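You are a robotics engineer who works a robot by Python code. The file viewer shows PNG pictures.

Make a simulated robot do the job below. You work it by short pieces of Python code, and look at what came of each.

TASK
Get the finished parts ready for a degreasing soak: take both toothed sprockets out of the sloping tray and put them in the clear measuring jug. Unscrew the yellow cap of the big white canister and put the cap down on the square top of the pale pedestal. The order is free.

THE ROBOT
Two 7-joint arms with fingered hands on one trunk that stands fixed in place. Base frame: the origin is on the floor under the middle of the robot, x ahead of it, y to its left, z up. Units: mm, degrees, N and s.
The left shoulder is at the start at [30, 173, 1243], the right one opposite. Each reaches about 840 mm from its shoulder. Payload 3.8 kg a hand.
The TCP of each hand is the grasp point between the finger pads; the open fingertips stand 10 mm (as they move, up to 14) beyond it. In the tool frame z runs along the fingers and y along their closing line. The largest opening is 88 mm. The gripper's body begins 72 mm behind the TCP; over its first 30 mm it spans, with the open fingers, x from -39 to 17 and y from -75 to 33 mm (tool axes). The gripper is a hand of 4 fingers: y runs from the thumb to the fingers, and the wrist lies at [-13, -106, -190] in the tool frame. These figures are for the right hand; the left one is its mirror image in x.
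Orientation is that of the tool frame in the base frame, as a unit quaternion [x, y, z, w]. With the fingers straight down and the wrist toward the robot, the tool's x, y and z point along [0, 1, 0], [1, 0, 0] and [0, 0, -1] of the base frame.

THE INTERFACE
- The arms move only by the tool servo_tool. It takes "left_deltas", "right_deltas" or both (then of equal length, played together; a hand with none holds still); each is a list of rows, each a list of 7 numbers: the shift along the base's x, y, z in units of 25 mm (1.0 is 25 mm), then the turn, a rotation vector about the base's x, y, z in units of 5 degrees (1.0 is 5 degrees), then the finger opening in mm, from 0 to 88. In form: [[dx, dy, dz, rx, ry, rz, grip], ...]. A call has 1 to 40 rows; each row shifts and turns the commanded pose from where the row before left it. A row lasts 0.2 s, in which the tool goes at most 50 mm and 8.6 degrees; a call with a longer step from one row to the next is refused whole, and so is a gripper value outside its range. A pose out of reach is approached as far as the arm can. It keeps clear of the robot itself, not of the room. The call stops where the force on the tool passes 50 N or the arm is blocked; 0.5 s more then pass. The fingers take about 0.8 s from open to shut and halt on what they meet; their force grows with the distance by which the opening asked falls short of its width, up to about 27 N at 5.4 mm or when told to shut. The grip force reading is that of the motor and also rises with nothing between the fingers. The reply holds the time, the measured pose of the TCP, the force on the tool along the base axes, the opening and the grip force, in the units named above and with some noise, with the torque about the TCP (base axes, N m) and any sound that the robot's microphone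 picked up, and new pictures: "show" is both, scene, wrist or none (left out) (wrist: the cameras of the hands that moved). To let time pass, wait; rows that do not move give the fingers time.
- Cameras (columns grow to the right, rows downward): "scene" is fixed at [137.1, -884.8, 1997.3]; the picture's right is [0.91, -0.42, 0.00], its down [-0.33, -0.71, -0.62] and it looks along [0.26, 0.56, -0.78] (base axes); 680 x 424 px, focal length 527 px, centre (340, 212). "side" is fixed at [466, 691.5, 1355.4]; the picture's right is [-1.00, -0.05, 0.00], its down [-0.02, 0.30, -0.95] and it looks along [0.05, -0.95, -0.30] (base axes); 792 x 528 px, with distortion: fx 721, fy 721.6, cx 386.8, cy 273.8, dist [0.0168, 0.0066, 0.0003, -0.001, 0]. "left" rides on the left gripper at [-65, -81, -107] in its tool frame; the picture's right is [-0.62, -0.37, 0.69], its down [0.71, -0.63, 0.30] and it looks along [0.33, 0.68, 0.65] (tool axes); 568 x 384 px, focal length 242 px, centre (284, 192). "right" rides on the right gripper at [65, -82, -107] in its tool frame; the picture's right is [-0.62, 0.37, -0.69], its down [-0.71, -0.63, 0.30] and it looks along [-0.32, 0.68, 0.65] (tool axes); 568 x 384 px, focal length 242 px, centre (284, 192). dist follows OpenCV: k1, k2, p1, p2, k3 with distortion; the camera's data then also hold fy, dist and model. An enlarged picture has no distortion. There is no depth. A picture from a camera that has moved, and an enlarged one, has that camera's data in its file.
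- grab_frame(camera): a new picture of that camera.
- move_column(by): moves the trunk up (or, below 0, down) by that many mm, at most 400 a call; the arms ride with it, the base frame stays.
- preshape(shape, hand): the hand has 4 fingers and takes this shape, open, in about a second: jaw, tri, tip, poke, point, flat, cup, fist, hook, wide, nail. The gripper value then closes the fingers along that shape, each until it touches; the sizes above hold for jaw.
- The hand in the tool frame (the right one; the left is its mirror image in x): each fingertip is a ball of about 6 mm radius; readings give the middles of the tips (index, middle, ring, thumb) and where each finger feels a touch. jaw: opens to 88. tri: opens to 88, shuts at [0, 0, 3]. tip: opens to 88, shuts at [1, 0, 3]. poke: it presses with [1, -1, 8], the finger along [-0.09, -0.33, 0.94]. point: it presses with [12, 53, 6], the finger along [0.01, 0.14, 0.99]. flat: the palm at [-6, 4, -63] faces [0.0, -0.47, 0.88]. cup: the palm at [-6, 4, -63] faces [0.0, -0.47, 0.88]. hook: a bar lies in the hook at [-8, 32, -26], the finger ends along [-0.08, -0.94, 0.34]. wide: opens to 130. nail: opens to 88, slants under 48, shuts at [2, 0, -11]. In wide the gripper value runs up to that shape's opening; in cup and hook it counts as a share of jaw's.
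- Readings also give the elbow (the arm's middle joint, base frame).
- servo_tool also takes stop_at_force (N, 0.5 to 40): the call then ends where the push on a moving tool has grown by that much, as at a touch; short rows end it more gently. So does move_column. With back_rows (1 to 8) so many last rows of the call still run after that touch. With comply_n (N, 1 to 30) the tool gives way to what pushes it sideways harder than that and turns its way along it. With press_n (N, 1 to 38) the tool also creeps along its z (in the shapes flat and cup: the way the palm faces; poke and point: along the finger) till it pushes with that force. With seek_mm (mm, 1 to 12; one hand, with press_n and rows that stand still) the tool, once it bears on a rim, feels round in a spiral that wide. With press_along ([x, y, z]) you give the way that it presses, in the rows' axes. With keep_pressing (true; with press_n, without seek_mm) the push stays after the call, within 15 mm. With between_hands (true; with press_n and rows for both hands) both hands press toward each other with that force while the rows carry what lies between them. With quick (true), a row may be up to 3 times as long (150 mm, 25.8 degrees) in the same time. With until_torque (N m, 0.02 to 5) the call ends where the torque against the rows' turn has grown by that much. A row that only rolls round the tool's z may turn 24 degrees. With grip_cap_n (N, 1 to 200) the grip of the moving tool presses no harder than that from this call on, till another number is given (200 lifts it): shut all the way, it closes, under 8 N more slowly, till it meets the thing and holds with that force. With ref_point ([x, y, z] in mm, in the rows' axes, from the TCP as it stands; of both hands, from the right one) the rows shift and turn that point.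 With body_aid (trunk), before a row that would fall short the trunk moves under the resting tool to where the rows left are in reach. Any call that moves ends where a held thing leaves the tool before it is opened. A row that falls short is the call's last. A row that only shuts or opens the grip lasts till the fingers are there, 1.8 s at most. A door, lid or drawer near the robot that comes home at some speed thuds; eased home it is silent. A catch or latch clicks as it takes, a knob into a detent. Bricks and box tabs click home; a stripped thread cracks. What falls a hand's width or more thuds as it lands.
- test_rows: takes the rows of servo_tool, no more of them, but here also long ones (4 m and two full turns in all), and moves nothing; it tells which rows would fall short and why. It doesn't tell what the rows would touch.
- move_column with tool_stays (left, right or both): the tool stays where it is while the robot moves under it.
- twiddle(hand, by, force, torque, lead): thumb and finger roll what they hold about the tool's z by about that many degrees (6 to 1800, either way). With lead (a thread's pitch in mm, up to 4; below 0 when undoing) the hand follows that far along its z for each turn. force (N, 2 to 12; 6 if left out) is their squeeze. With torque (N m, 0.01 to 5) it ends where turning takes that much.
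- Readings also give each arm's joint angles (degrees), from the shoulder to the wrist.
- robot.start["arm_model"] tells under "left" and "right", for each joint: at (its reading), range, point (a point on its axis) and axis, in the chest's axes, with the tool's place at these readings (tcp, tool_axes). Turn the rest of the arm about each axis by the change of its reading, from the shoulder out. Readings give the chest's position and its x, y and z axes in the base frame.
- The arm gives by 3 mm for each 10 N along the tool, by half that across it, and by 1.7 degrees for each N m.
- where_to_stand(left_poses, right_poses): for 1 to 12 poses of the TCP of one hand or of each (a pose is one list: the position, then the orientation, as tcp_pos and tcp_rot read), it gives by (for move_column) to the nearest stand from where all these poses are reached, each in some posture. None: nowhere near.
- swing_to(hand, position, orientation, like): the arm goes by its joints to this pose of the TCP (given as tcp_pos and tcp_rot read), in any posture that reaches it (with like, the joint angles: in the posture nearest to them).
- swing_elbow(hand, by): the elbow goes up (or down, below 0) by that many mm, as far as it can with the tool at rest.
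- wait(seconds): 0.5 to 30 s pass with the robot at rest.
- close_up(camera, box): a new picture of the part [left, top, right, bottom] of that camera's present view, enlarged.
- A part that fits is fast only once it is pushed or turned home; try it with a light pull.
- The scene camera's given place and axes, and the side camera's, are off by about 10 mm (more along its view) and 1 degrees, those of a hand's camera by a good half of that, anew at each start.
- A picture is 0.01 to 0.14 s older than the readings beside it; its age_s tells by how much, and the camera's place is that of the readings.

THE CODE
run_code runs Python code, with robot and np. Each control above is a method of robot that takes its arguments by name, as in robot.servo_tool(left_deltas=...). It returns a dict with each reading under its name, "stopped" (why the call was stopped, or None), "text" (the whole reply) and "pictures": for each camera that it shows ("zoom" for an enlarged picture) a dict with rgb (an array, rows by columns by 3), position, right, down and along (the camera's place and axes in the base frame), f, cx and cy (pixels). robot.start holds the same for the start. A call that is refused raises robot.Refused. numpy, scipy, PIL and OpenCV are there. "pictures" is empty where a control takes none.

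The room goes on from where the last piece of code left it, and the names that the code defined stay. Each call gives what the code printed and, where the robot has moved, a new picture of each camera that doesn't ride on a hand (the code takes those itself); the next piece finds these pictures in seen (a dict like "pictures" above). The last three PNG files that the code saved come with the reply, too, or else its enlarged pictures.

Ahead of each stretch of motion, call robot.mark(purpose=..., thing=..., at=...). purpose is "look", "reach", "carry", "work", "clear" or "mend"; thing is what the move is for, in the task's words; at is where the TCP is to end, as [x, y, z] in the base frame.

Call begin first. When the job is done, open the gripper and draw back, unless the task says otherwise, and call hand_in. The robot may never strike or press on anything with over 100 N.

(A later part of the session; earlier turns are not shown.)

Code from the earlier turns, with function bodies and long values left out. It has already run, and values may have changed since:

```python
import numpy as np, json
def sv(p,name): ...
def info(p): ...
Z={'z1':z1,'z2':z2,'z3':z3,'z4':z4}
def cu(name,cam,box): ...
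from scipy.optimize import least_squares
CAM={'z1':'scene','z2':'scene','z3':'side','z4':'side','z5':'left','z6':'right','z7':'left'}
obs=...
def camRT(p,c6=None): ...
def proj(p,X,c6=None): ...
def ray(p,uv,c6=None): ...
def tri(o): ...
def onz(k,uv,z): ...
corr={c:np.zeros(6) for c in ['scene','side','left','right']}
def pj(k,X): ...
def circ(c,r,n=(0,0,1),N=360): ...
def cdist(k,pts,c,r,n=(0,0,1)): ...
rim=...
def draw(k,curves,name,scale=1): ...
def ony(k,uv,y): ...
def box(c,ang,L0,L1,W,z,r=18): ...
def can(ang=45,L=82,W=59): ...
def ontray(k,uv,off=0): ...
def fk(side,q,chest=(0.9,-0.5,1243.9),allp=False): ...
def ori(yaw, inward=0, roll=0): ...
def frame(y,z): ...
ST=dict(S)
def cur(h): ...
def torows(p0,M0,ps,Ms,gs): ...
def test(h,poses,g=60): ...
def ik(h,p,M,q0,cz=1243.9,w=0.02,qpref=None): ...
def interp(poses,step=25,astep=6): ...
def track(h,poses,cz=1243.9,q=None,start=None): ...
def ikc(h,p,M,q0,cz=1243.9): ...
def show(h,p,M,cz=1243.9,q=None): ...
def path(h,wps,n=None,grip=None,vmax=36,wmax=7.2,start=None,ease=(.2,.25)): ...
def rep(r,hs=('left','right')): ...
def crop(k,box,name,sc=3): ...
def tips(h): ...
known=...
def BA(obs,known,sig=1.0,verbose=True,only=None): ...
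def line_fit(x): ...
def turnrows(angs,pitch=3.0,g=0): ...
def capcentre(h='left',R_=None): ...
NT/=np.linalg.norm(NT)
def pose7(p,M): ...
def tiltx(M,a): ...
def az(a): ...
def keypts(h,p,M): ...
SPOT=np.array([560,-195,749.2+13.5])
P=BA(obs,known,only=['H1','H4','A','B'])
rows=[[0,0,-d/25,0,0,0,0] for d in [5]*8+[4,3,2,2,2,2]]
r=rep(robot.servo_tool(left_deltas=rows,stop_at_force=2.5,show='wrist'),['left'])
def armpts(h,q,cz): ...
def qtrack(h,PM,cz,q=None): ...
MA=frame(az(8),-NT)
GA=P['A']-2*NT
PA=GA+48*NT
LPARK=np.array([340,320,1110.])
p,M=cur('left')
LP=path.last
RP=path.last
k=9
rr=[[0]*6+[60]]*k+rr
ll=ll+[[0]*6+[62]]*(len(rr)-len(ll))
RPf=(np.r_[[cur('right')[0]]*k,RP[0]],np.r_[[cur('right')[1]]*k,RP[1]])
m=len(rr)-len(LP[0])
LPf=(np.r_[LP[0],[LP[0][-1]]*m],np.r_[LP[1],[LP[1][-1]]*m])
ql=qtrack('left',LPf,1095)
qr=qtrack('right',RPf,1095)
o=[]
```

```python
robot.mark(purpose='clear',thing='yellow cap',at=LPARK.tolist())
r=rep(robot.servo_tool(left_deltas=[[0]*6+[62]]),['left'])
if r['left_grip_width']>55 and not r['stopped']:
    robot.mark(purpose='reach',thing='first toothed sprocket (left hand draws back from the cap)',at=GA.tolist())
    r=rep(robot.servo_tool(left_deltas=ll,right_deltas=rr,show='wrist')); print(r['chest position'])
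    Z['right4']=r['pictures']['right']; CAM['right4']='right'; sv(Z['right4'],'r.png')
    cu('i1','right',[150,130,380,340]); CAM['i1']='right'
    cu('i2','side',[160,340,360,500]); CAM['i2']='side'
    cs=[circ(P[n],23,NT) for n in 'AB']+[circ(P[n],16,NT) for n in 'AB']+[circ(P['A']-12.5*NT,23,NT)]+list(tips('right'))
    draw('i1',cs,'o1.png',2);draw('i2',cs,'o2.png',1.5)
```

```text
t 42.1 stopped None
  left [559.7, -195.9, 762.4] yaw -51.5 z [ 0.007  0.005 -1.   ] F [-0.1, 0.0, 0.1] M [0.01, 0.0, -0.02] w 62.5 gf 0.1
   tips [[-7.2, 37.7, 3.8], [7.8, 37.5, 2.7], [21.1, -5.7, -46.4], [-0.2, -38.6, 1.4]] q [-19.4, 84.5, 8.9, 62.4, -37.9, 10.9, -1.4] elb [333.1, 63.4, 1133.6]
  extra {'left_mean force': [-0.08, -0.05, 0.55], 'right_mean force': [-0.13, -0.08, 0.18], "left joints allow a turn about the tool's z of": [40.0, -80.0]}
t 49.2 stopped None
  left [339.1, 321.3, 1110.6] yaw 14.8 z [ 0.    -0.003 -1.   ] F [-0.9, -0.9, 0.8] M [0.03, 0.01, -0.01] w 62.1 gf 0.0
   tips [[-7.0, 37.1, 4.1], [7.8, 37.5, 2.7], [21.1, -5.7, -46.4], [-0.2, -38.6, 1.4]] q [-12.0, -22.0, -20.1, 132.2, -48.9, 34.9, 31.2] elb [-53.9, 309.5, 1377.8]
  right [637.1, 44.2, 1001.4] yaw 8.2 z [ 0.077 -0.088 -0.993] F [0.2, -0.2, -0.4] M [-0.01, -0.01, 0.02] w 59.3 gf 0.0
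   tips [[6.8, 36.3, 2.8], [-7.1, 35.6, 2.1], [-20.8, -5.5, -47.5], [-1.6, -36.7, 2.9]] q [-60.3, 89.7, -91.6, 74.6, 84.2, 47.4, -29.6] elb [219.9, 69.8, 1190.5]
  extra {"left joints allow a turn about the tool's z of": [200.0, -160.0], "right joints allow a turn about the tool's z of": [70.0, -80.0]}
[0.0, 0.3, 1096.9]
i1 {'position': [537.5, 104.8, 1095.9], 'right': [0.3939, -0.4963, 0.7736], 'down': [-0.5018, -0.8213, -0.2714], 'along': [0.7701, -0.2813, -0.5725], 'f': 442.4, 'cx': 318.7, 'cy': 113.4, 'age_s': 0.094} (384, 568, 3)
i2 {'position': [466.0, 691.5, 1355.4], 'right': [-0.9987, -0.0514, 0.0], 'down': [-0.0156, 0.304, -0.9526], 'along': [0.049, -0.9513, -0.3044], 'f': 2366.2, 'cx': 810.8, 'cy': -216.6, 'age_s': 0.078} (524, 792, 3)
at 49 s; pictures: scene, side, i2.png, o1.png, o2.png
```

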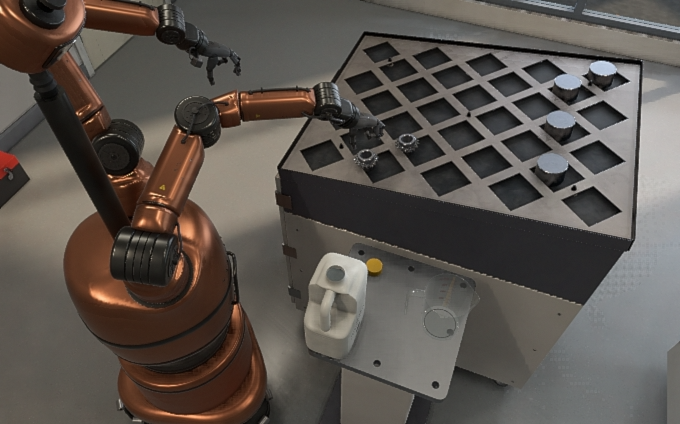

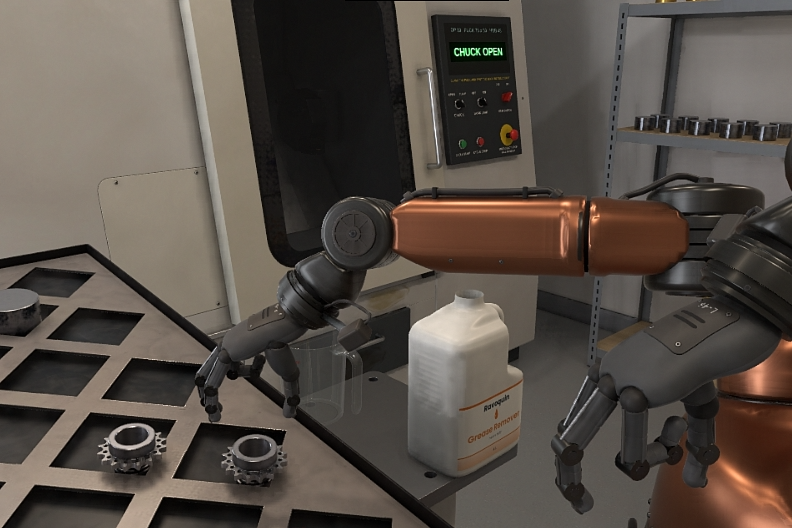

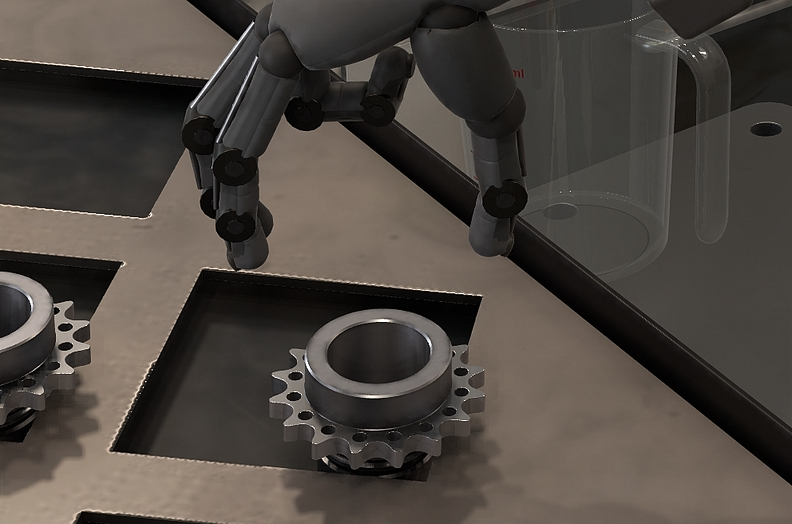

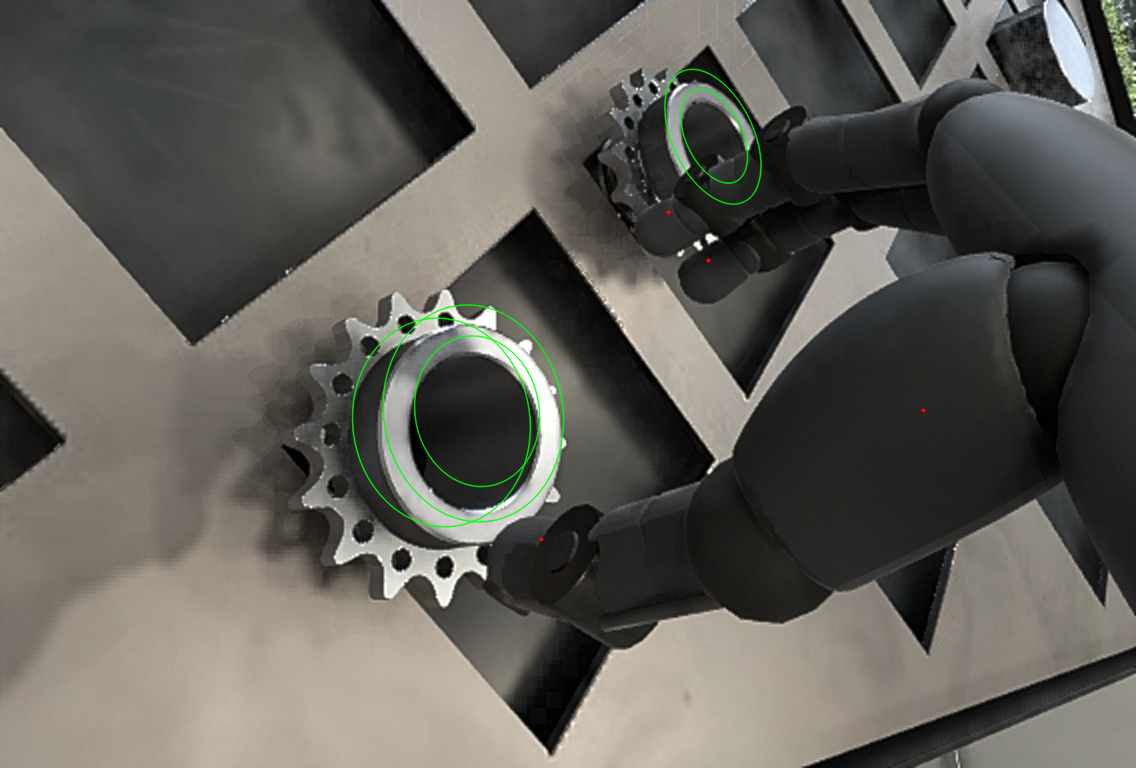

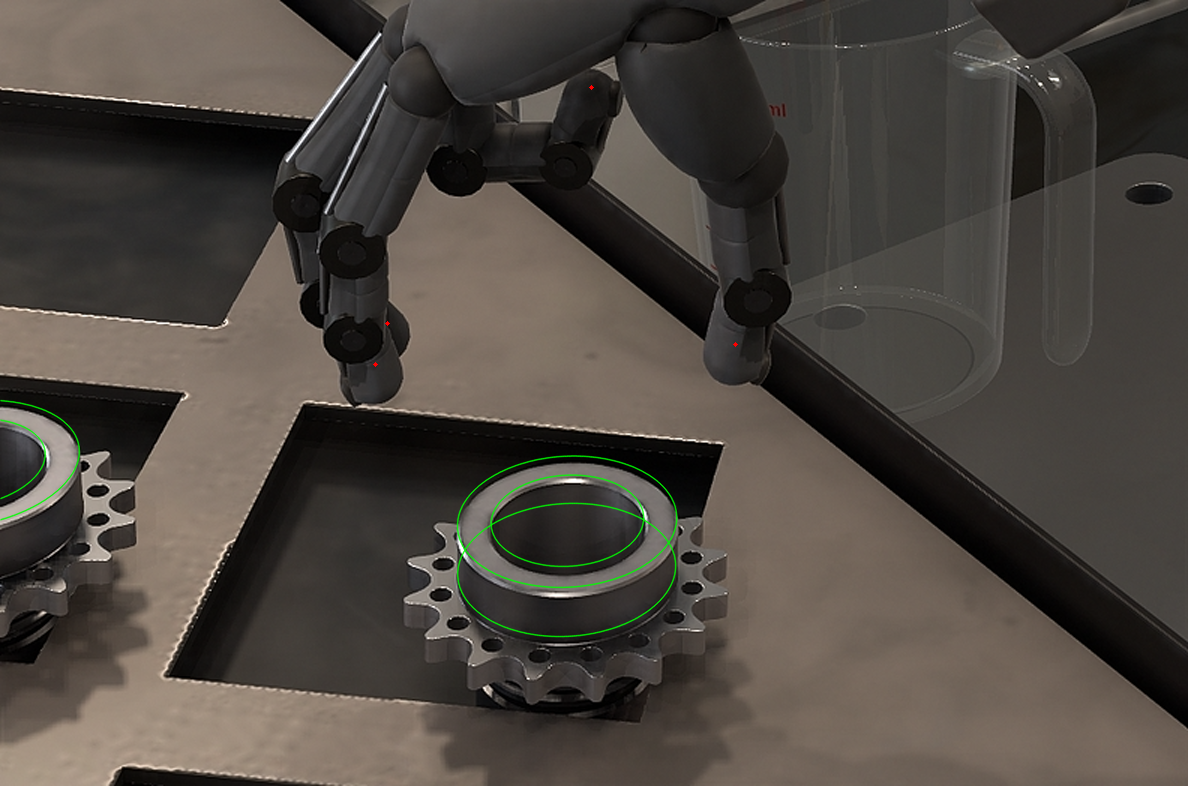

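```python
h2=lambda a,b:(a/2,b/2); h15=lambda a,b:(a/1.5,b/1.5)
obs['A'].update({'i1':h2(472,433),'i2':h15(567,529),'z4':(627,215),'z2':(212,236.5)})
obs['B'].update({'i1':h2(712,140),'z4':(185,173)})
obs['a1'].update({'i1':h2(534,207),'i2':h15(165,677)}); obs['a2'].update({'i1':h2(715,462),'i2':h15(302,402)}); obs['a3'].update({'i1':h2(551,755),'i2':h15(724,443)})
obs['a0']={'i1':h2(282,446),'i2':h15(641,722)}; obs['b3'].update({'i1':h2(748,398),'i2':h15(186,394)}); obs['b1']['i1']=h2(709,46)
TR=tips('right')
known+=[('i1',h2(664,228),TR[0]),('i1',h2(707,274),TR[1]),('i1',h2(530,560),TR[3]),('i2',h15(371,373),TR[0]),('i2',h15(734,354),TR[3])]
P=BA(obs,known,only=['H1','H4','A','B','a0','a1','a2','a3'])
tp=np.array([P[n] for n in ['a0','a1','a2','a3','b1','b2','b3']]); co=np.linalg.lstsq(np.c_[tp[:,:2],np.ones(7)],tp[:,2],rcond=None)[0]; NT=np.array([-co[0],-co[1],1]);NT/=np.linalg.norm(NT);print(NT)
s=least_squares(lambda x:sum([cdist(k,p,x[:3],x[3]) for k,p in rim.items()],[]),[640,-420,900,58]);print('rim',s.x.round(1)); JR=s.x
cs=[circ(P[n],23,NT) for n in 'AB']+[circ(P[n],16,NT) for n in 'AB']+[circ(P['A']-12.5*NT,23,NT)]+list(tips('right'))
draw('i1',cs,'o1.png',2);draw('i2',cs,'o2.png',1.5)
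p,M=cur('right'); print('A in tool',(P['A']-p)@M)
for inw in [5,10,13]:
    GJ=np.array([JR[0],JR[1],798.]); print(inw); test('right',[(np.array([620,-200,1080.]),ori(-15,inw)),(GJ+[0,0,200],ori(-22,inw)),(GJ+[0,0,60],ori(-22,inw)),(GJ,ori(-22,inw))])
```

```text
scene [ 5.99 -4.08  3.4  -0.42  0.18  0.84]
side [-3.85  3.71 -2.   -0.27 -0.33 -0.19]
left [-2.29 -2.72  1.22 -0.21  0.35  0.25]
right [-3.090e+00 -1.000e-02 -1.169e+01 -1.000e-02 -9.000e-02  2.400e-01]
H1 [ 552.4 -130.   751.5] [0.9 0.9 1.2] {'z1': [0.3, 0.0], 'z6': [-0.2, -0.2], 'z7': [-0.4, -0.8], 'left3': [1.1, -0.1]}
H4 [ 656.1 -444.   751.4] [1.2 1.2 1.2] {'z1': [0.3, -0.5], 'z6': [0.0, 1.3], 'z3': [-0.2, -0.5], 'd2': [-1.5, 1.0], 'f1': [0.9, -0.4], 'f2': [1.2, -0.7]}
A [637.   39.  955.4] [0.6 0.6 0.7] {'z2': [0.2, 0.4], 'z4': [1.3, 2.0], 'z5': [1.3, -0.5], 'i1': [1.9, -3.5], 'i2': [0.8, -1.4]}
B [765.1  40.2 967.1] [0.8 0.7 0.8] {'z2': [-0.9, -0.0], 'z4': [-0.5, 0.6], 'z5': [-0.8, 0.6], 'i1': [2.0, 2.1]}
a1 [720.4  55.9 927.7] [0.7 0.7 0.8] {'z2': [-0.8, -0.5], 'z5': [0.7, -1.3], 'z4': [-0.2, 0.2], 'i1': [-0.7, -0.3], 'i2': [0.0, -0.2]}
a2 [719.4 -44.2 936.9] [0.7 0.7 0.7] {'z2': [1.6, 0.0], 'z5': [-0.2, 0.1], 'z4': [0.2, -0.3], 'i1': [-0.2, -2.0], 'i2': [1.5, 0.4]}
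a3 [619.6 -43.7 928.9] [0.5 0.6 0.7] {'z2': [-0.2, -0.3], 'z5': [0.7, -0.5], 'z4': [0.2, 0.1], 'i1': [-0.5, -1.2], 'i2': [0.3, -0.3]}
a0 [620.3  54.6 918.8] [0.7 1.  1.1] {'i1': [-0.6, 0.4], 'i2': [-0.5, -0.3]}
known [('d3', [-0.1, -0.1]), ('d3', [-0.4, 0.6]), ('d3', [-0.4, -4.2]), ('d3', [2.3, -1.2]), ('d1', [2.5, 1.2]), ('d1', [0.8, 2.0]), ('d1', [4.7, 4.3]), ('d1', [-0.2, 0.1]), ('d1', [-4.6, -0.5]), ('d2', [-2.8, 5.4]), ('d2', [-1.7, 4.7]), ('d2', [-0.0, 10.9]), ('i1', [1.6, -3.9]), ('i1', [0.5, -2.8]), ('i1', [3.1, -3.1]), ('i2', [-3.2, -0.3]), ('i2', [-3.4, -0.8])]
[-0.08575849  0.09258603  0.99200469]
rim [ 644.5 -411.   896.3   58.9]
A in tool [-0.63514336 -3.79842511 46.09364766]
5
every row is in reach
right fingertips at the last pose, as now bent (base frame): [[678.0, -419.0, 792.0], [673.0, -432.0, 792.0], [633.0, -431.0, 846.0], [608.0, -399.0, 799.0]]
10
every row is in reach
right fingertips at the last pose, as now bent (base frame): [[677.0, -419.0, 789.0], [672.0, -432.0, 789.0], [636.0, -432.0, 846.0], [608.0, -399.0, 802.0]]
13
every row is in reach
right fingertips at the last pose, as now bent (base frame): [[677.0, -419.0, 787.0], [672.0, -432.0, 787.0], [639.0, -433.0, 845.0], [608.0, -399.0, 804.0]]
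at 49 s; pictures: scene, side, o1.png, o2.png
```

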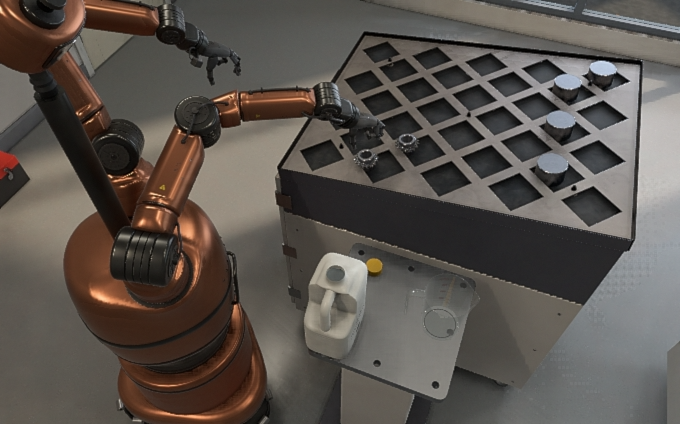

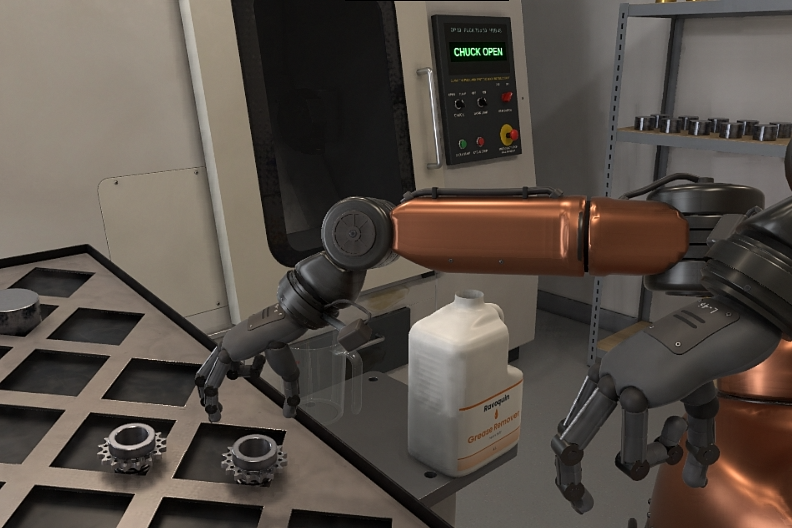

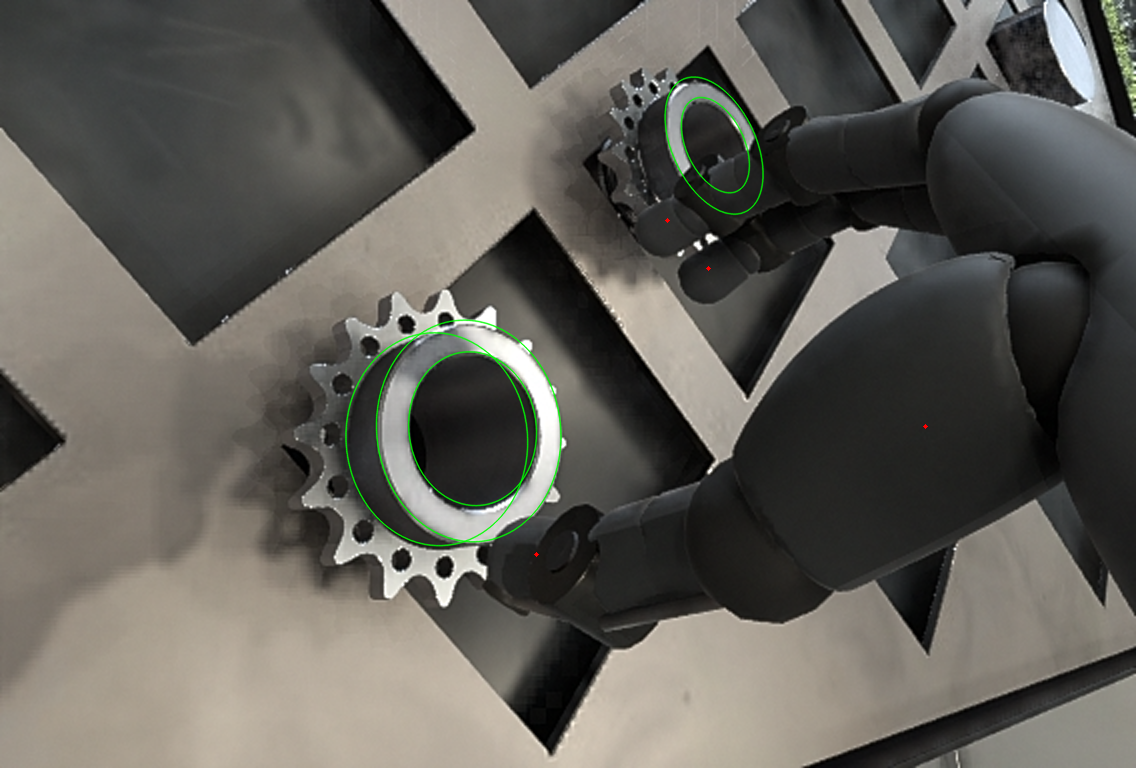

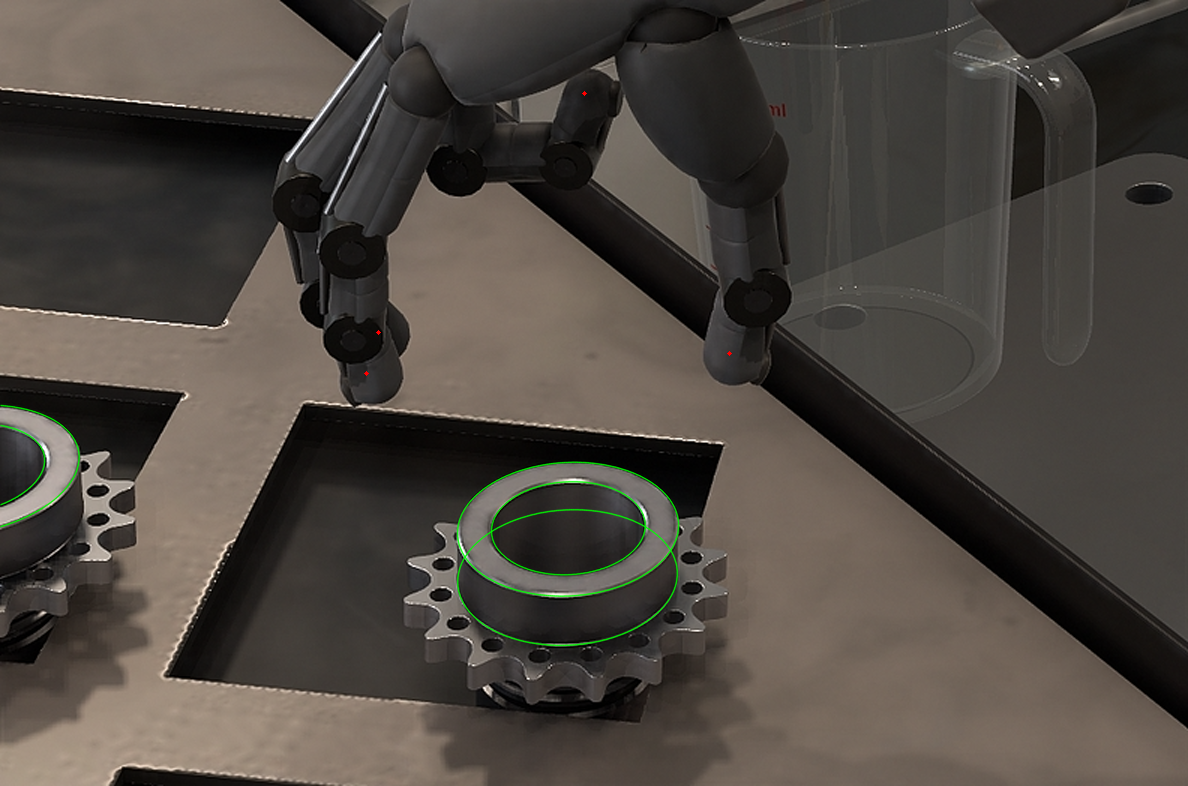

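```python
p,M=cur('right'); MA=frame(az(8),-NT)
GA=p+M@np.array([-0.6,-3.0,47.4])
robot.mark(purpose='reach',thing='first toothed sprocket',at=GA.tolist())
rows=path('right',[(GA,MA)],n=10,grip=[(0,60),(1,56)],ease=(.1,.3))
r=rep(robot.servo_tool(right_deltas=rows,stop_at_force=3),['right'])
cu('i3','side',[180,380,330,500]); CAM['i3']='side'
p,M=cur('right'); print('A in tool',(P['A']-p)@M)
```

```text
t 51.9 stopped None
  right [635.7, 38.7, 953.5] yaw 8.6 z [ 0.09  -0.094 -0.991] F [0.4, -0.7, -0.5] M [-0.01, -0.01, -0.01] w 55.8 gf 0.0
   tips [[6.4, 33.5, 3.5], [-7.4, 33.2, 3.0], [-20.8, -5.5, -47.5], [0.2, -34.9, 2.1]] q [-60.0, 92.2, -87.4, 77.8, 89.3, 41.9, -34.9] elb [223.6, 74.3, 1171.9]
  extra {"right joints allow a turn about the tool's z of": [70.0, -80.0]}
i3 {'position': [466.0, 691.5, 1355.4], 'right': [-0.9987, -0.0514, 0.0], 'down': [-0.0156, 0.304, -0.9526], 'along': [0.049, -0.9513, -0.3044], 'f': 3155.9, 'cx': 971.0, 'cy': -463.4, 'age_s': 0.078} (524, 792, 3)
A in tool [-0.1128023   1.45016589 -1.83551343]
at 52 s; pictures: scene, side, i3.png
```

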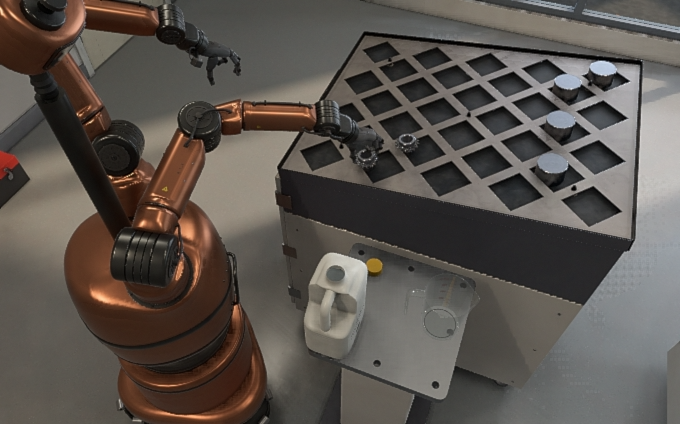

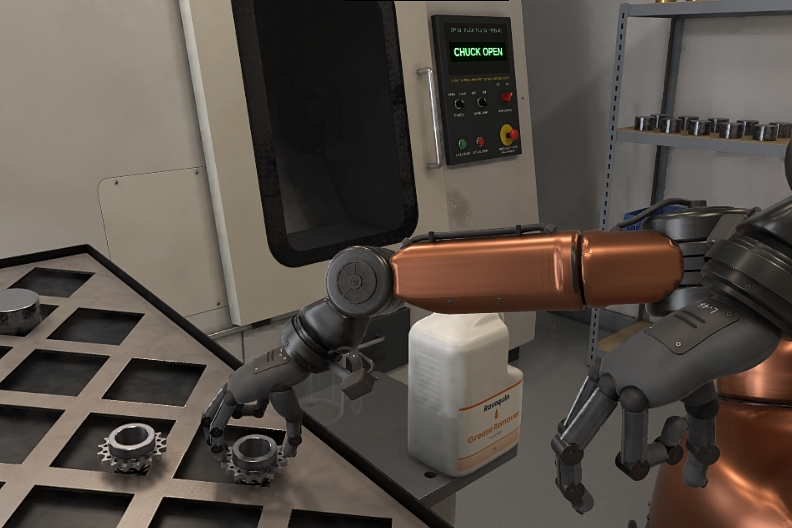

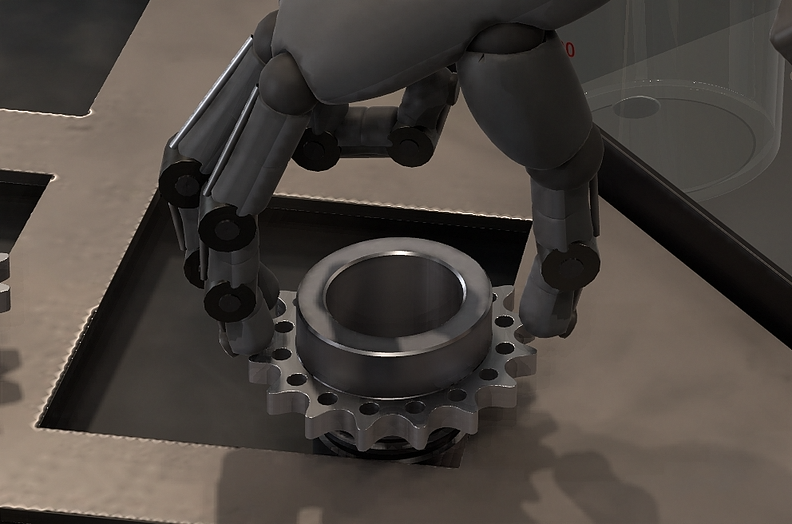

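```python
r=rep(robot.servo_tool(right_deltas=[[0]*6+[0]]),['right'])
if sum(t is not None for t in r.get('right_touch',[]))>=3:
    robot.mark(purpose='carry',thing='first toothed sprocket to the measuring jug',at=[644.5,-411,800])
    p,M=cur('right')
    rows=path('right',[(p+55*NT+[2,-2,0],M)],n=6,grip=0,ease=(.6,.2))
    r=rep(robot.servo_tool(right_deltas=rows,show='wrist'),['right'])
    cu('i4','side',[170,330,350,490]); CAM['i4']='side'
    cu('i5','right',[200,140,400,340]); CAM['i5']='right'
```

```text
t 53.0 stopped None
  right [635.6, 38.4, 953.3] yaw 8.5 z [ 0.092 -0.092 -0.992] F [-0.3, 0.8, -0.5] M [-0.01, 0.0, -0.03] w 39.3 gf 26.6
   tips [[7.6, 25.7, 3.8], [-7.4, 26.1, 2.2], [-21.2, -6.3, -47.9], [0.6, -25.5, 2.3]] q [-60.0, 92.2, -87.4, 77.8, 89.3, 41.9, -34.9] elb [223.6, 74.3, 1171.9]
  extra {'left_mean force': [0.27, 0.1, 0.09], 'right_mean force': [-0.04, 0.27, 0.11], 'right_touch': [[6.0, 23.0, 3.1], [-5.7, 22.6, 2.8], None, [1.0, -23.1, 2.1]], "right joints allow a turn about the tool's z of": [70.0, -80.0]}
t 54.7 stopped None
  right [633.8, 42.0, 1007.2] yaw 8.5 z [ 0.092 -0.098 -0.991] F [0.1, -0.8, -2.2] M [0.01, 0.01, 0.0] w 33.6 gf 27.3
   tips [[8.6, 25.2, 3.0], [-7.4, 26.1, 2.2], [-20.8, -4.2, -54.7], [-0.1, -24.2, 2.0]] q [-61.0, 90.1, -93.0, 75.7, 85.8, 48.0, -31.0] elb [217.4, 77.0, 1190.5]
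  extra {'right_touch': [[6.4, 22.7, 3.0], [-6.0, 22.9, 3.2], None, [-0.6, -21.4, 1.5]], "right joints allow a turn about the tool's z of": [70.0, -80.0]}
i4 {'position': [466.0, 691.5, 1355.4], 'right': [-0.9987, -0.0514, 0.0], 'down': [-0.0156, 0.304, -0.9526], 'along': [0.049, -0.9513, -0.3044], 'f': 2366.2, 'cx': 811.0, 'cy': -183.9, 'age_s': 0.088} (524, 792, 3)
i5 {'position': [535.9, 103.1, 1100.1], 'right': [0.3873, -0.49, 0.781], 'down': [-0.4939, -0.8255, -0.2731], 'along': [0.7786, -0.28, -0.5616], 'f': 464.5, 'cx': 253.3, 'cy': 99.8, 'age_s': 0.071} (384, 568, 3)
at 55 s; pictures: scene, side, i4.png, i5.png
```

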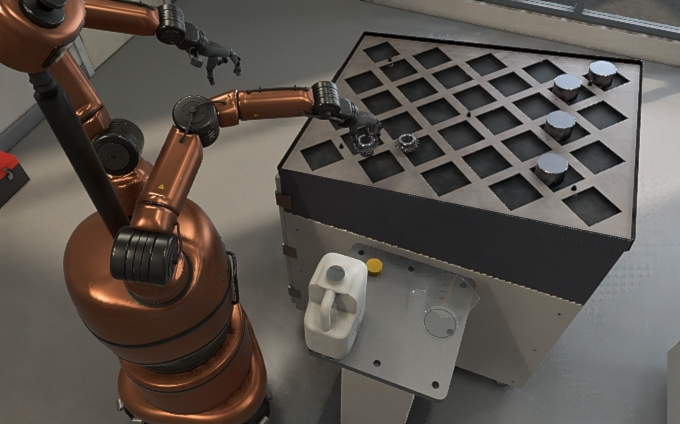

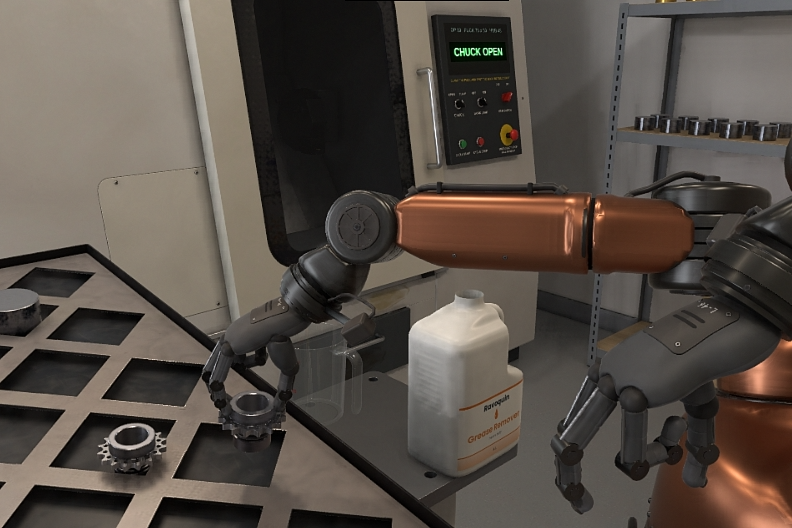

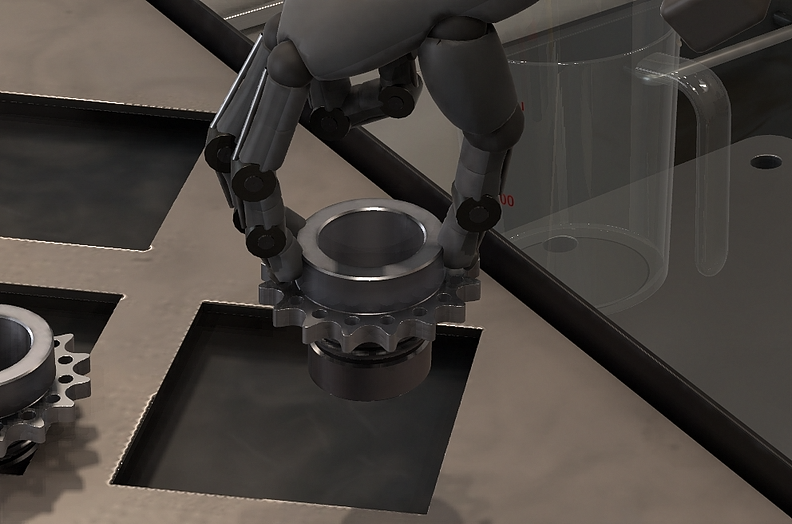

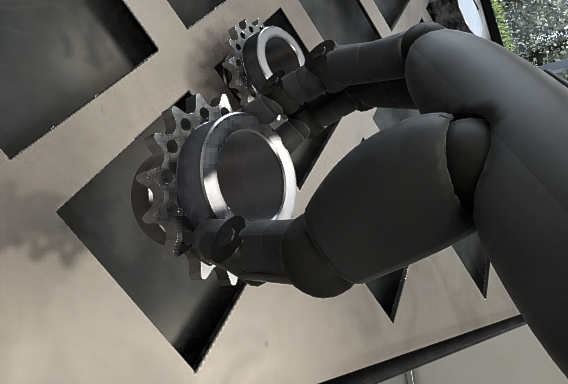

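```python
cu('k1','side',[190,250,410,460]); CAM['k1']='side'
cu('k2','scene',[290,70,410,170]); CAM['k2']='scene'
p,M=cur('right')
def intool(k,uv,xt):
    t,d=ray(Z[k],uv,corr[CAM[k]]); t=(t-p)@M; d=d@M; return t+d*(xt-t[0])/d[0]
def T2B(X): return np.atleast_2d(X)@M.T+p
for n,uv,xt in [('mid pip back',(205,152),-8),('mid pip c',(222,152),-3),('idx pip c',(253,183),14),('idx pip back',(232,185),7),('mid knuckle',(267,28),-8),('thumb back',(524,118),0),('thumb ip back',(502,212),0)]: print(n,intool('i4',uv,xt).round(1))
fa=np.array([0,.6025,.798]); fc=np.array([-13,-106,-190])
cs=[T2B(circ(fc+fa*d,r_,fa)) for d,r_ in [(100,29),(92,33)]]+[T2B([65,-82,-107])]
cs+=[T2B(circ([0,.5,z],r_)) for z,r_ in [(-1.8,23),(10.7,34.3),(44.2,20)]]
draw('k1',cs,'o1.png',1.7);draw('k2',cs,'o2.png',1.7)
```

```text
k1 {'position': [466.0, 691.5, 1355.4], 'right': [-0.9987, -0.0514, 0.0], 'down': [-0.0156, 0.304, -0.9526], 'along': [0.049, -0.9513, -0.3044], 'f': 1801.6, 'cx': 612.3, 'cy': 59.4, 'age_s': 0.088} (524, 792, 3)
k2 {'position': [137.1, -884.8, 1997.3], 'right': [0.9096, -0.4154, 0.0], 'down': [-0.3257, -0.7132, -0.6207], 'along': [0.2578, 0.5647, -0.784], 'f': 2236.3, 'cx': 297.6, 'cy': 602.1, 'age_s': 0.073} (424, 680, 3)
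mid pip back [ -8.  53. -26.]
mid pip c [ -3.   47.2 -29.2]
idx pip c [ 14.   36.  -29.3]
idx pip back [  7.   43.1 -24. ]
mid knuckle [ -8.   34.2 -69.7]
thumb back [  0.  -43.3 -45.6]
thumb ip back [  0.  -37.8 -11.8]
at 55 s; pictures: k2.png, o1.png, o2.png
```

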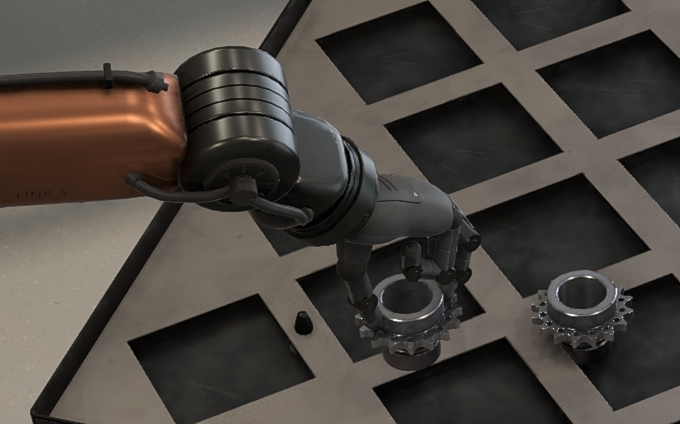

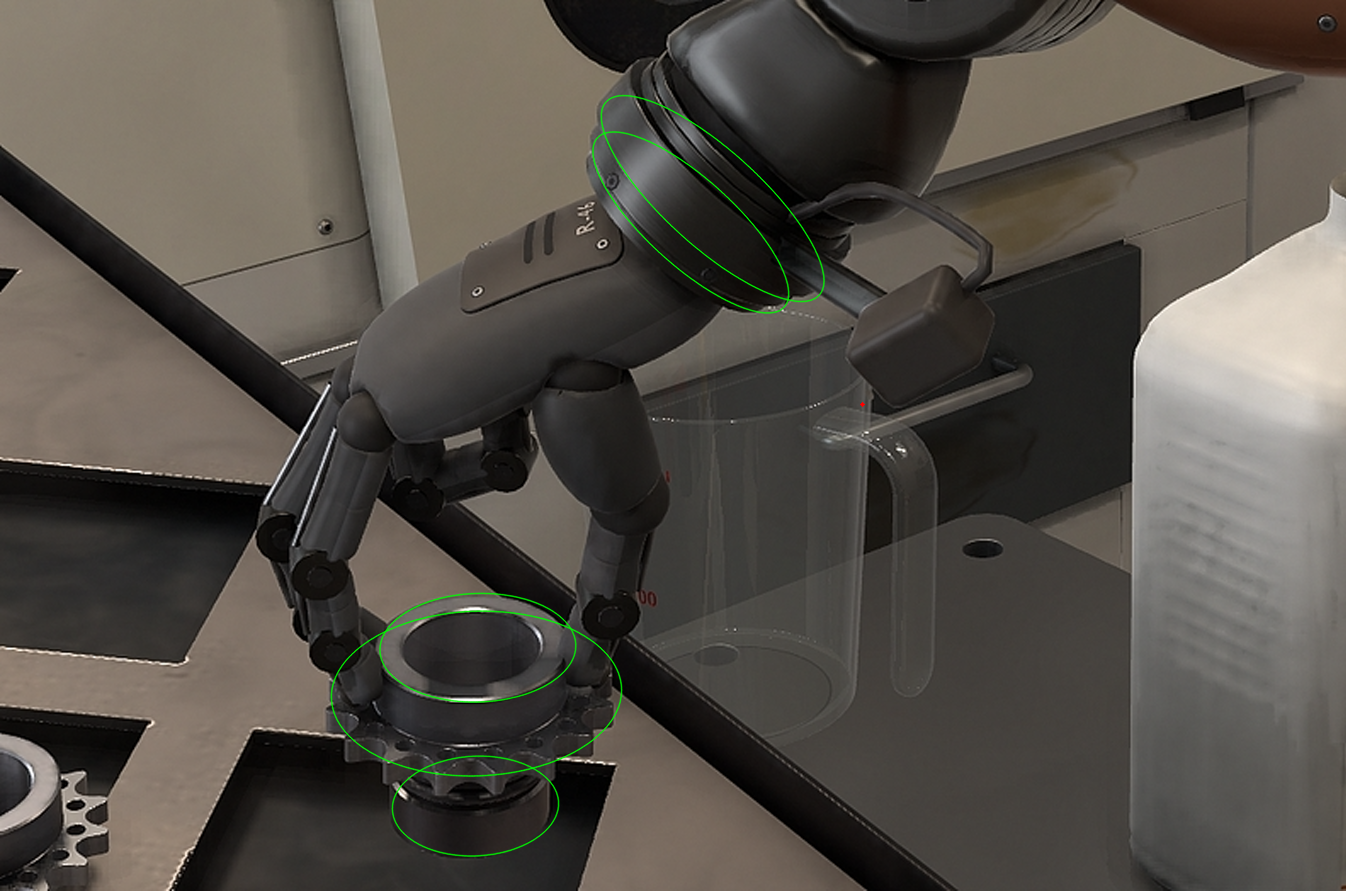

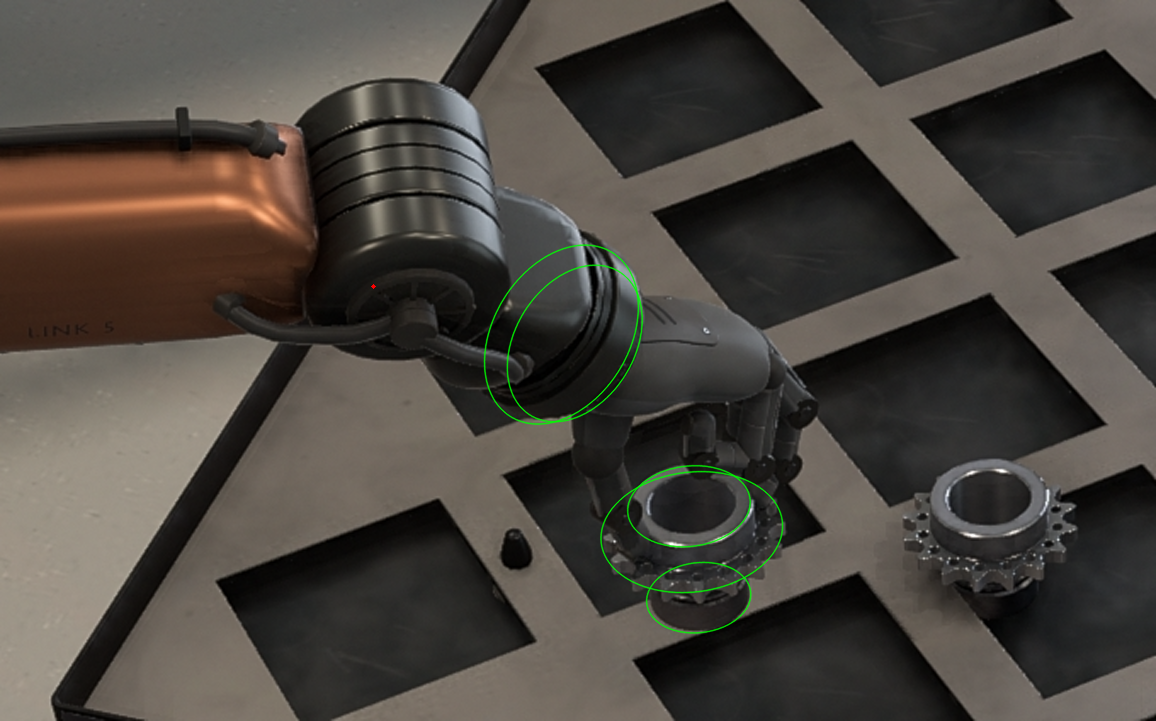

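```python
HANDP=np.array([[-8,46,-29,7.5],[-8,40,-8,7],[-8,37,-49,7],[7,36,-29,8.5],[-9,27,-69,8],[9,22,-66,8],[-25,22,-66,8],[-22,17,-28,8.5],
 [-31,10,-72,8],[-31,-20,-82,8],[-30,-45,-96,8],[10,-20,-78,10],[8,-45,-94,9],[-13,-50,-95,10],[-10,5,-82,10],[0,-27,-62,14],[0,-35,-43,9],[0,-31,-12,8],[72,-95,-121,15],[65,-82,-107,4]],float)
FL=np.r_[circ(fc+fa*100,30,fa,48),circ(fc+fa*92,33,fa,48),circ(fc+fa*78,33,fa,48)]
mount=np.array([np.array([13,-64,-113])*(1-t)+np.array([62,-88,-120])*t for t in np.linspace(0,1,10)])
HANDP=np.r_[HANDP,np.c_[FL,np.zeros(len(FL))],np.c_[mount,np.full(10,5)]]
SPK=np.r_[circ([0,.5,11],34.5,N=33),circ([0,.5,17],34.5,N=33),circ([0,.5,44],19,N=33)]
JC=np.array([645.,-411.]); ZF=753.5; ZR=896.
def jugclear(p,M,pts,detail=False):
    X=pts[:,:3]@M.T+p; r_=np.linalg.norm(X[:,:2]-JC,axis=1); q=np.c_[r_,X[:,2]]
    a=np.array([47.7,ZF]);b=np.array([57.7,ZR]); t=np.clip((q-a)@(b-a)/((b-a)@(b-a)),0,1); d=np.linalg.norm(q-(a+t[:,None]*(b-a)),axis=1)-1.3
    inside=(r_<a[0]+t*(b[0]-a[0])); low=(X[:,2]<ZR)&~inside&(np.linalg.norm(pts[:,:2],axis=1)<70)
    d=np.where(low,-d,d)-pts[:,3]
    return (d.min(),pts[d.argmin()].round(0)) if detail else d.min()
ALLP=np.r_[HANDP,np.c_[SPK,np.zeros(len(SPK))]]
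from scipy.optimize import minimize
def best(inw,roll,gap=0,yaw=-22,zf=ZF,pts=ALLP,spk=SPK):
    M=ori(yaw,inw,roll); z=zf+gap-(spk@M.T)[:,2].min()
    f=lambda x:-jugclear(np.array([JC[0]+x[0],JC[1]+x[1],z]),M,pts)
    s=min((minimize(f,x0,method='Nelder-Mead') for x0 in [(-5,5),(-8,10),(0,2)]),key=lambda s:s.fun); pp=np.array([JC[0]+s.x[0],JC[1]+s.x[1],z])
    return pp,M,jugclear(pp,M,pts,True)
for inw in [6,9,12,15]:
    for roll in [-3,0,4]:
        print(inw,roll,[(best(inw,roll,g)[0].round(0).tolist(),round(best(inw,roll,g)[2][0],1),best(inw,roll,g)[2][1][:3].tolist()) for g in [0,8]])
```

```text
6 -3 [([642.0, -402.0, 799.0], np.float64(1.1), [-13.0, -50.0, -95.0]), ([639.0, -403.0, 807.0], np.float64(3.8), [-8.0, 46.0, -29.0])]
6 0 [([643.0, -399.0, 799.0], np.float64(0.9), [-13.0, -50.0, -95.0]), ([640.0, -402.0, 807.0], np.float64(3.4), [-13.0, -50.0, -95.0])]
6 4 [([644.0, -399.0, 800.0], np.float64(0.5), [-13.0, -50.0, -95.0]), ([642.0, -401.0, 808.0], np.float64(2.5), [-30.0, -45.0, -96.0])]
9 -3 [([637.0, -406.0, 800.0], np.float64(3.0), [7.0, -33.0, 17.0]), ([637.0, -406.0, 808.0], np.float64(3.5), [7.0, -33.0, 17.0])]
9 0 [([638.0, -404.0, 800.0], np.float64(2.7), [-8.0, 46.0, -29.0]), ([636.0, -406.0, 808.0], np.float64(3.4), [7.0, -33.0, 17.0])]
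9 4 [([641.0, -401.0, 800.0], np.float64(1.5), [-30.0, -45.0, -96.0]), ([637.0, -406.0, 808.0], np.float64(3.2), [-8.0, 46.0, -29.0])]
12 -3 [([636.0, -406.0, 801.0], np.float64(2.2), [7.0, -33.0, 17.0]), ([636.0, -406.0, 809.0], np.float64(2.7), [7.0, -33.0, 17.0])]
12 0 [([636.0, -406.0, 801.0], np.float64(2.1), [7.0, -33.0, 17.0]), ([636.0, -406.0, 809.0], np.float64(2.6), [7.0, -33.0, 17.0])]
12 4 [([637.0, -404.0, 801.0], np.float64(1.9), [-8.0, 46.0, -29.0]), ([636.0, -406.0, 809.0], np.float64(2.4), [-8.0, 46.0, -29.0])]
15 -3 [([636.0, -406.0, 801.0], np.float64(1.5), [7.0, -33.0, 17.0]), ([636.0, -406.0, 809.0], np.float64(2.0), [7.0, -33.0, 17.0])]
15 0 [([636.0, -406.0, 801.0], np.float64(1.4), [-8.0, 46.0, -29.0]), ([636.0, -406.0, 809.0], np.float64(1.9), [-8.0, 46.0, -29.0])]
15 4 [([636.0, -406.0, 801.0], np.float64(1.2), [-8.0, 46.0, -29.0]), ([636.0, -406.0, 809.0], np.float64(1.8), [-8.0, 46.0, -29.0])]
at 55 s; pictures: none, as the robot has not moved
```

```python
CANP=np.r_[circ([395,-311,1019],22,N=17),box([395,-311],49,-28,80,59,955,24),box([395,-311],49,-28,45,40,985,24),[[358,-352,982],[348,-365,960]]]
def segd(P_,a,b):
    t=np.clip((P_-a)@(b-a)/((b-a)@(b-a)),0,1); return np.linalg.norm(P_-(a+t[:,None]*(b-a)),axis=1).min()
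def armclear(q,cz,h='right'):
    p,M,pts=fk(h,q,(0.9,-0.5,cz),True); e,w,s_=pts[3],pts[5],pts[1]
    a,ra=keypts(h,p,M)
    return round(segd(CANP,pts[4],w)-42),round(segd(CANP,e,pts[4])-55),round(segd(CANP,s_,e)-50),round((np.linalg.norm(a[:,None]-CANP[None],axis=2)-ra[:,None]).min()),e.round(0)
for yaw in [-22,-10,5,-35]:
    GJ,MJ,c=best(9,-2,0,yaw); print('yaw',yaw,GJ.round(1),c)
    wps=[([632,-90,1050],ori(5,0,2)),([635,-330,1035],ori(yaw*.8,7,-1)),(GJ*[1,1,0]+[0,0,965],MJ),(GJ,MJ)]
    rows=path('right',wps,grip=0); qq=qtrack('right',path.last,1096)
    for i in [len(qq)//2,len(qq)*3//4,-1]: print('   ',qq[i][0].round(0),round(qq[i][1],1),armclear(qq[i][0],1096))
```

```text
yaw -22 [ 636.6 -406.   800.1] (np.float64(2.923444944362151), array([ -8.,  46., -29.,   8.]))
    [-25.  73. -98.  67.  79.  63. -34.] 0.0 (196, 199, 221, 148, array([ 323., -114., 1223.]))
    [ -8.  83. -90.  59.  86.  53. -36.] 0.0 (75, 74, 116, 105, array([ 353., -178., 1136.]))
    [ -4.  90. -86.  56.  90.  47. -37.] 0.0 (30, 27, 79, 69, array([ 355., -188., 1090.]))
yaw -10 [ 635.8 -407.8  800.1] (np.float64(2.9234469402173007), array([  7., -33.,  17.,   0.]))
    [-24.  71. -96.  66.  81.  65. -44.] 0.0 (195, 197, 218, 148, array([ 323., -127., 1228.]))
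    [ -6.  81. -87.  58.  89.  55. -50.] 0.0 (74, 71, 110, 89, array([ 351., -194., 1142.]))
    [ -1.  88. -83.  54.  93.  49. -52.] 0.0 (24, 19, 70, 75, array([ 354., -204., 1095.]))
yaw 5 [ 635.3 -410.3  800.1] (np.float64(2.923446536702004), array([ -8.,  46., -29.,   8.]))
    [-21.  69. -93.  63.  82.  68. -56.] 0.0 (193, 192, 211, 149, array([ 324., -145., 1232.]))
    [ -2.  79. -84.  53.  90.  60. -65.] 0.0 (72, 65, 97, 79, array([ 349., -219., 1142.]))
    [  3.  86. -80.  49.  94.  54. -68.] 0.0 (18, 8, 53, 63, array([ 350., -230., 1094.]))
yaw -35 [ 638.  -404.2  800.1] (np.float64(2.923445087089676), array([  7., -33.,  17.,   0.]))
    [ -26.   76. -101.   67.   76.   63.  -22.] 0.0 (198, 200, 222, 150, array([ 325., -104., 1214.]))
    [ -9.  86. -94.  59.  82.  53. -17.] 0.0 (77, 75, 117, 114, array([ 354., -166., 1125.]))
    [ -5.  93. -91.  55.  86.  46. -17.] 0.0 (34, 35, 83, 66, array([ 355., -176., 1080.]))
at 55 s; pictures: none, as the robot has not moved
```

```python
GJ,MJ,c=best(9,-2,0,-28); print(GJ,c)
wps=[([630,-70,1038],ori(2,-1,3)),([635,-320,1020],ori(-22,7,-1)),(GJ*[1,1,0]+[0,0,958],MJ)]
rows=path('right',wps,grip=0,vmax=36,ease=(.25,.35)); print(len(rows))
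t=robot.test_rows(right_deltas=rows)['text'];print(t)
if t.startswith('every row'):
    robot.mark(purpose='carry',thing='first toothed sprocket to the measuring jug',at=GJ.tolist())
    r=rep(robot.servo_tool(right_deltas=rows),['right']); print(r['chest position'])
    cu('m1','side',[250,260,400,440]); CAM['m1']='side'
    cu('m2','right',[100,100,400,360]); CAM['m2']='right'
    cu('m3','scene',[385,235,505,350]); CAM['m3']='scene'
    p,M=cur('right')
    cs=[circ([*JC,ZR],59),circ([*JC,751.5],40.5)]+[T2B(circ([0,.5,z],r_)) for z,r_ in [(-1.8,23),(44.2,19)]]
    draw('m1',cs,'o1.png',1.5);draw('m2',cs,'o2.png',2);draw('m3',cs,'o3.png',1.5)
```

```text
[ 637.20344339 -405.127856    800.05294426] (np.float64(2.9234456762437038), array([  7., -33.,  17.,   0.]))
19
every row is in reach
right fingertips at the last pose, as now bent (base frame): [[662.0, -410.0, 952.0], [656.0, -424.0, 953.0], [632.0, -425.0, 1015.0], [614.0, -395.0, 961.0]]
t 59.6 stopped None
  right [637.2, -405.5, 960.7] yaw -28.2 z [-0.152  0.044 -0.987] F [-0.4, -0.5, -2.7] M [-0.01, -0.02, -0.02] w 33.6 gf 27.2
   tips [[7.2, 25.0, 2.8], [-7.4, 26.1, 2.2], [-20.8, -4.2, -54.7], [-1.1, -24.8, 2.2]] q [-11.1, 77.7, -95.4, 57.5, 78.4, 59.2, -24.2] elb [344.8, -175.3, 1172.2]
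  extra {'right_touch': [[5.8, 22.7, 3.3], [-5.7, 22.1, 3.1], None, [-1.2, -22.6, 2.1]], "right joints allow a turn about the tool's z of": [50.0, -50.0]}
[1.2, 0.5, 1096.8]
m1 {'position': [466.0, 691.5, 1355.4], 'right': [-0.9987, -0.0514, 0.0], 'down': [-0.0156, 0.304, -0.9526], 'along': [0.049, -0.9513, -0.3044], 'f': 2101.0, 'cx': 575.7, 'cy': 40.1, 'age_s': 0.067} (524, 792, 3)
m2 {'position': [612.3, -315.3, 1076.9], 'right': [0.1376, -0.7479, 0.6495], 'down': [-0.9276, -0.3274, -0.1805], 'along': [0.3475, -0.5775, -0.7387], 'f': 357.3, 'cx': 334.2, 'cy': 135.9, 'age_s': 0.083} (384, 568, 3)
m3 {'position': [137.1, -884.8, 1997.3], 'right': [0.9096, -0.4154, 0.0], 'down': [-0.3257, -0.7132, -0.6207], 'along': [0.2578, 0.5647, -0.784], 'f': 1944.6, 'cx': -47.1, 'cy': -84.8, 'age_s': 0.084} (424, 680, 3)
at 60 s; pictures: scene, side, o1.png, o2.png, o3.png
```

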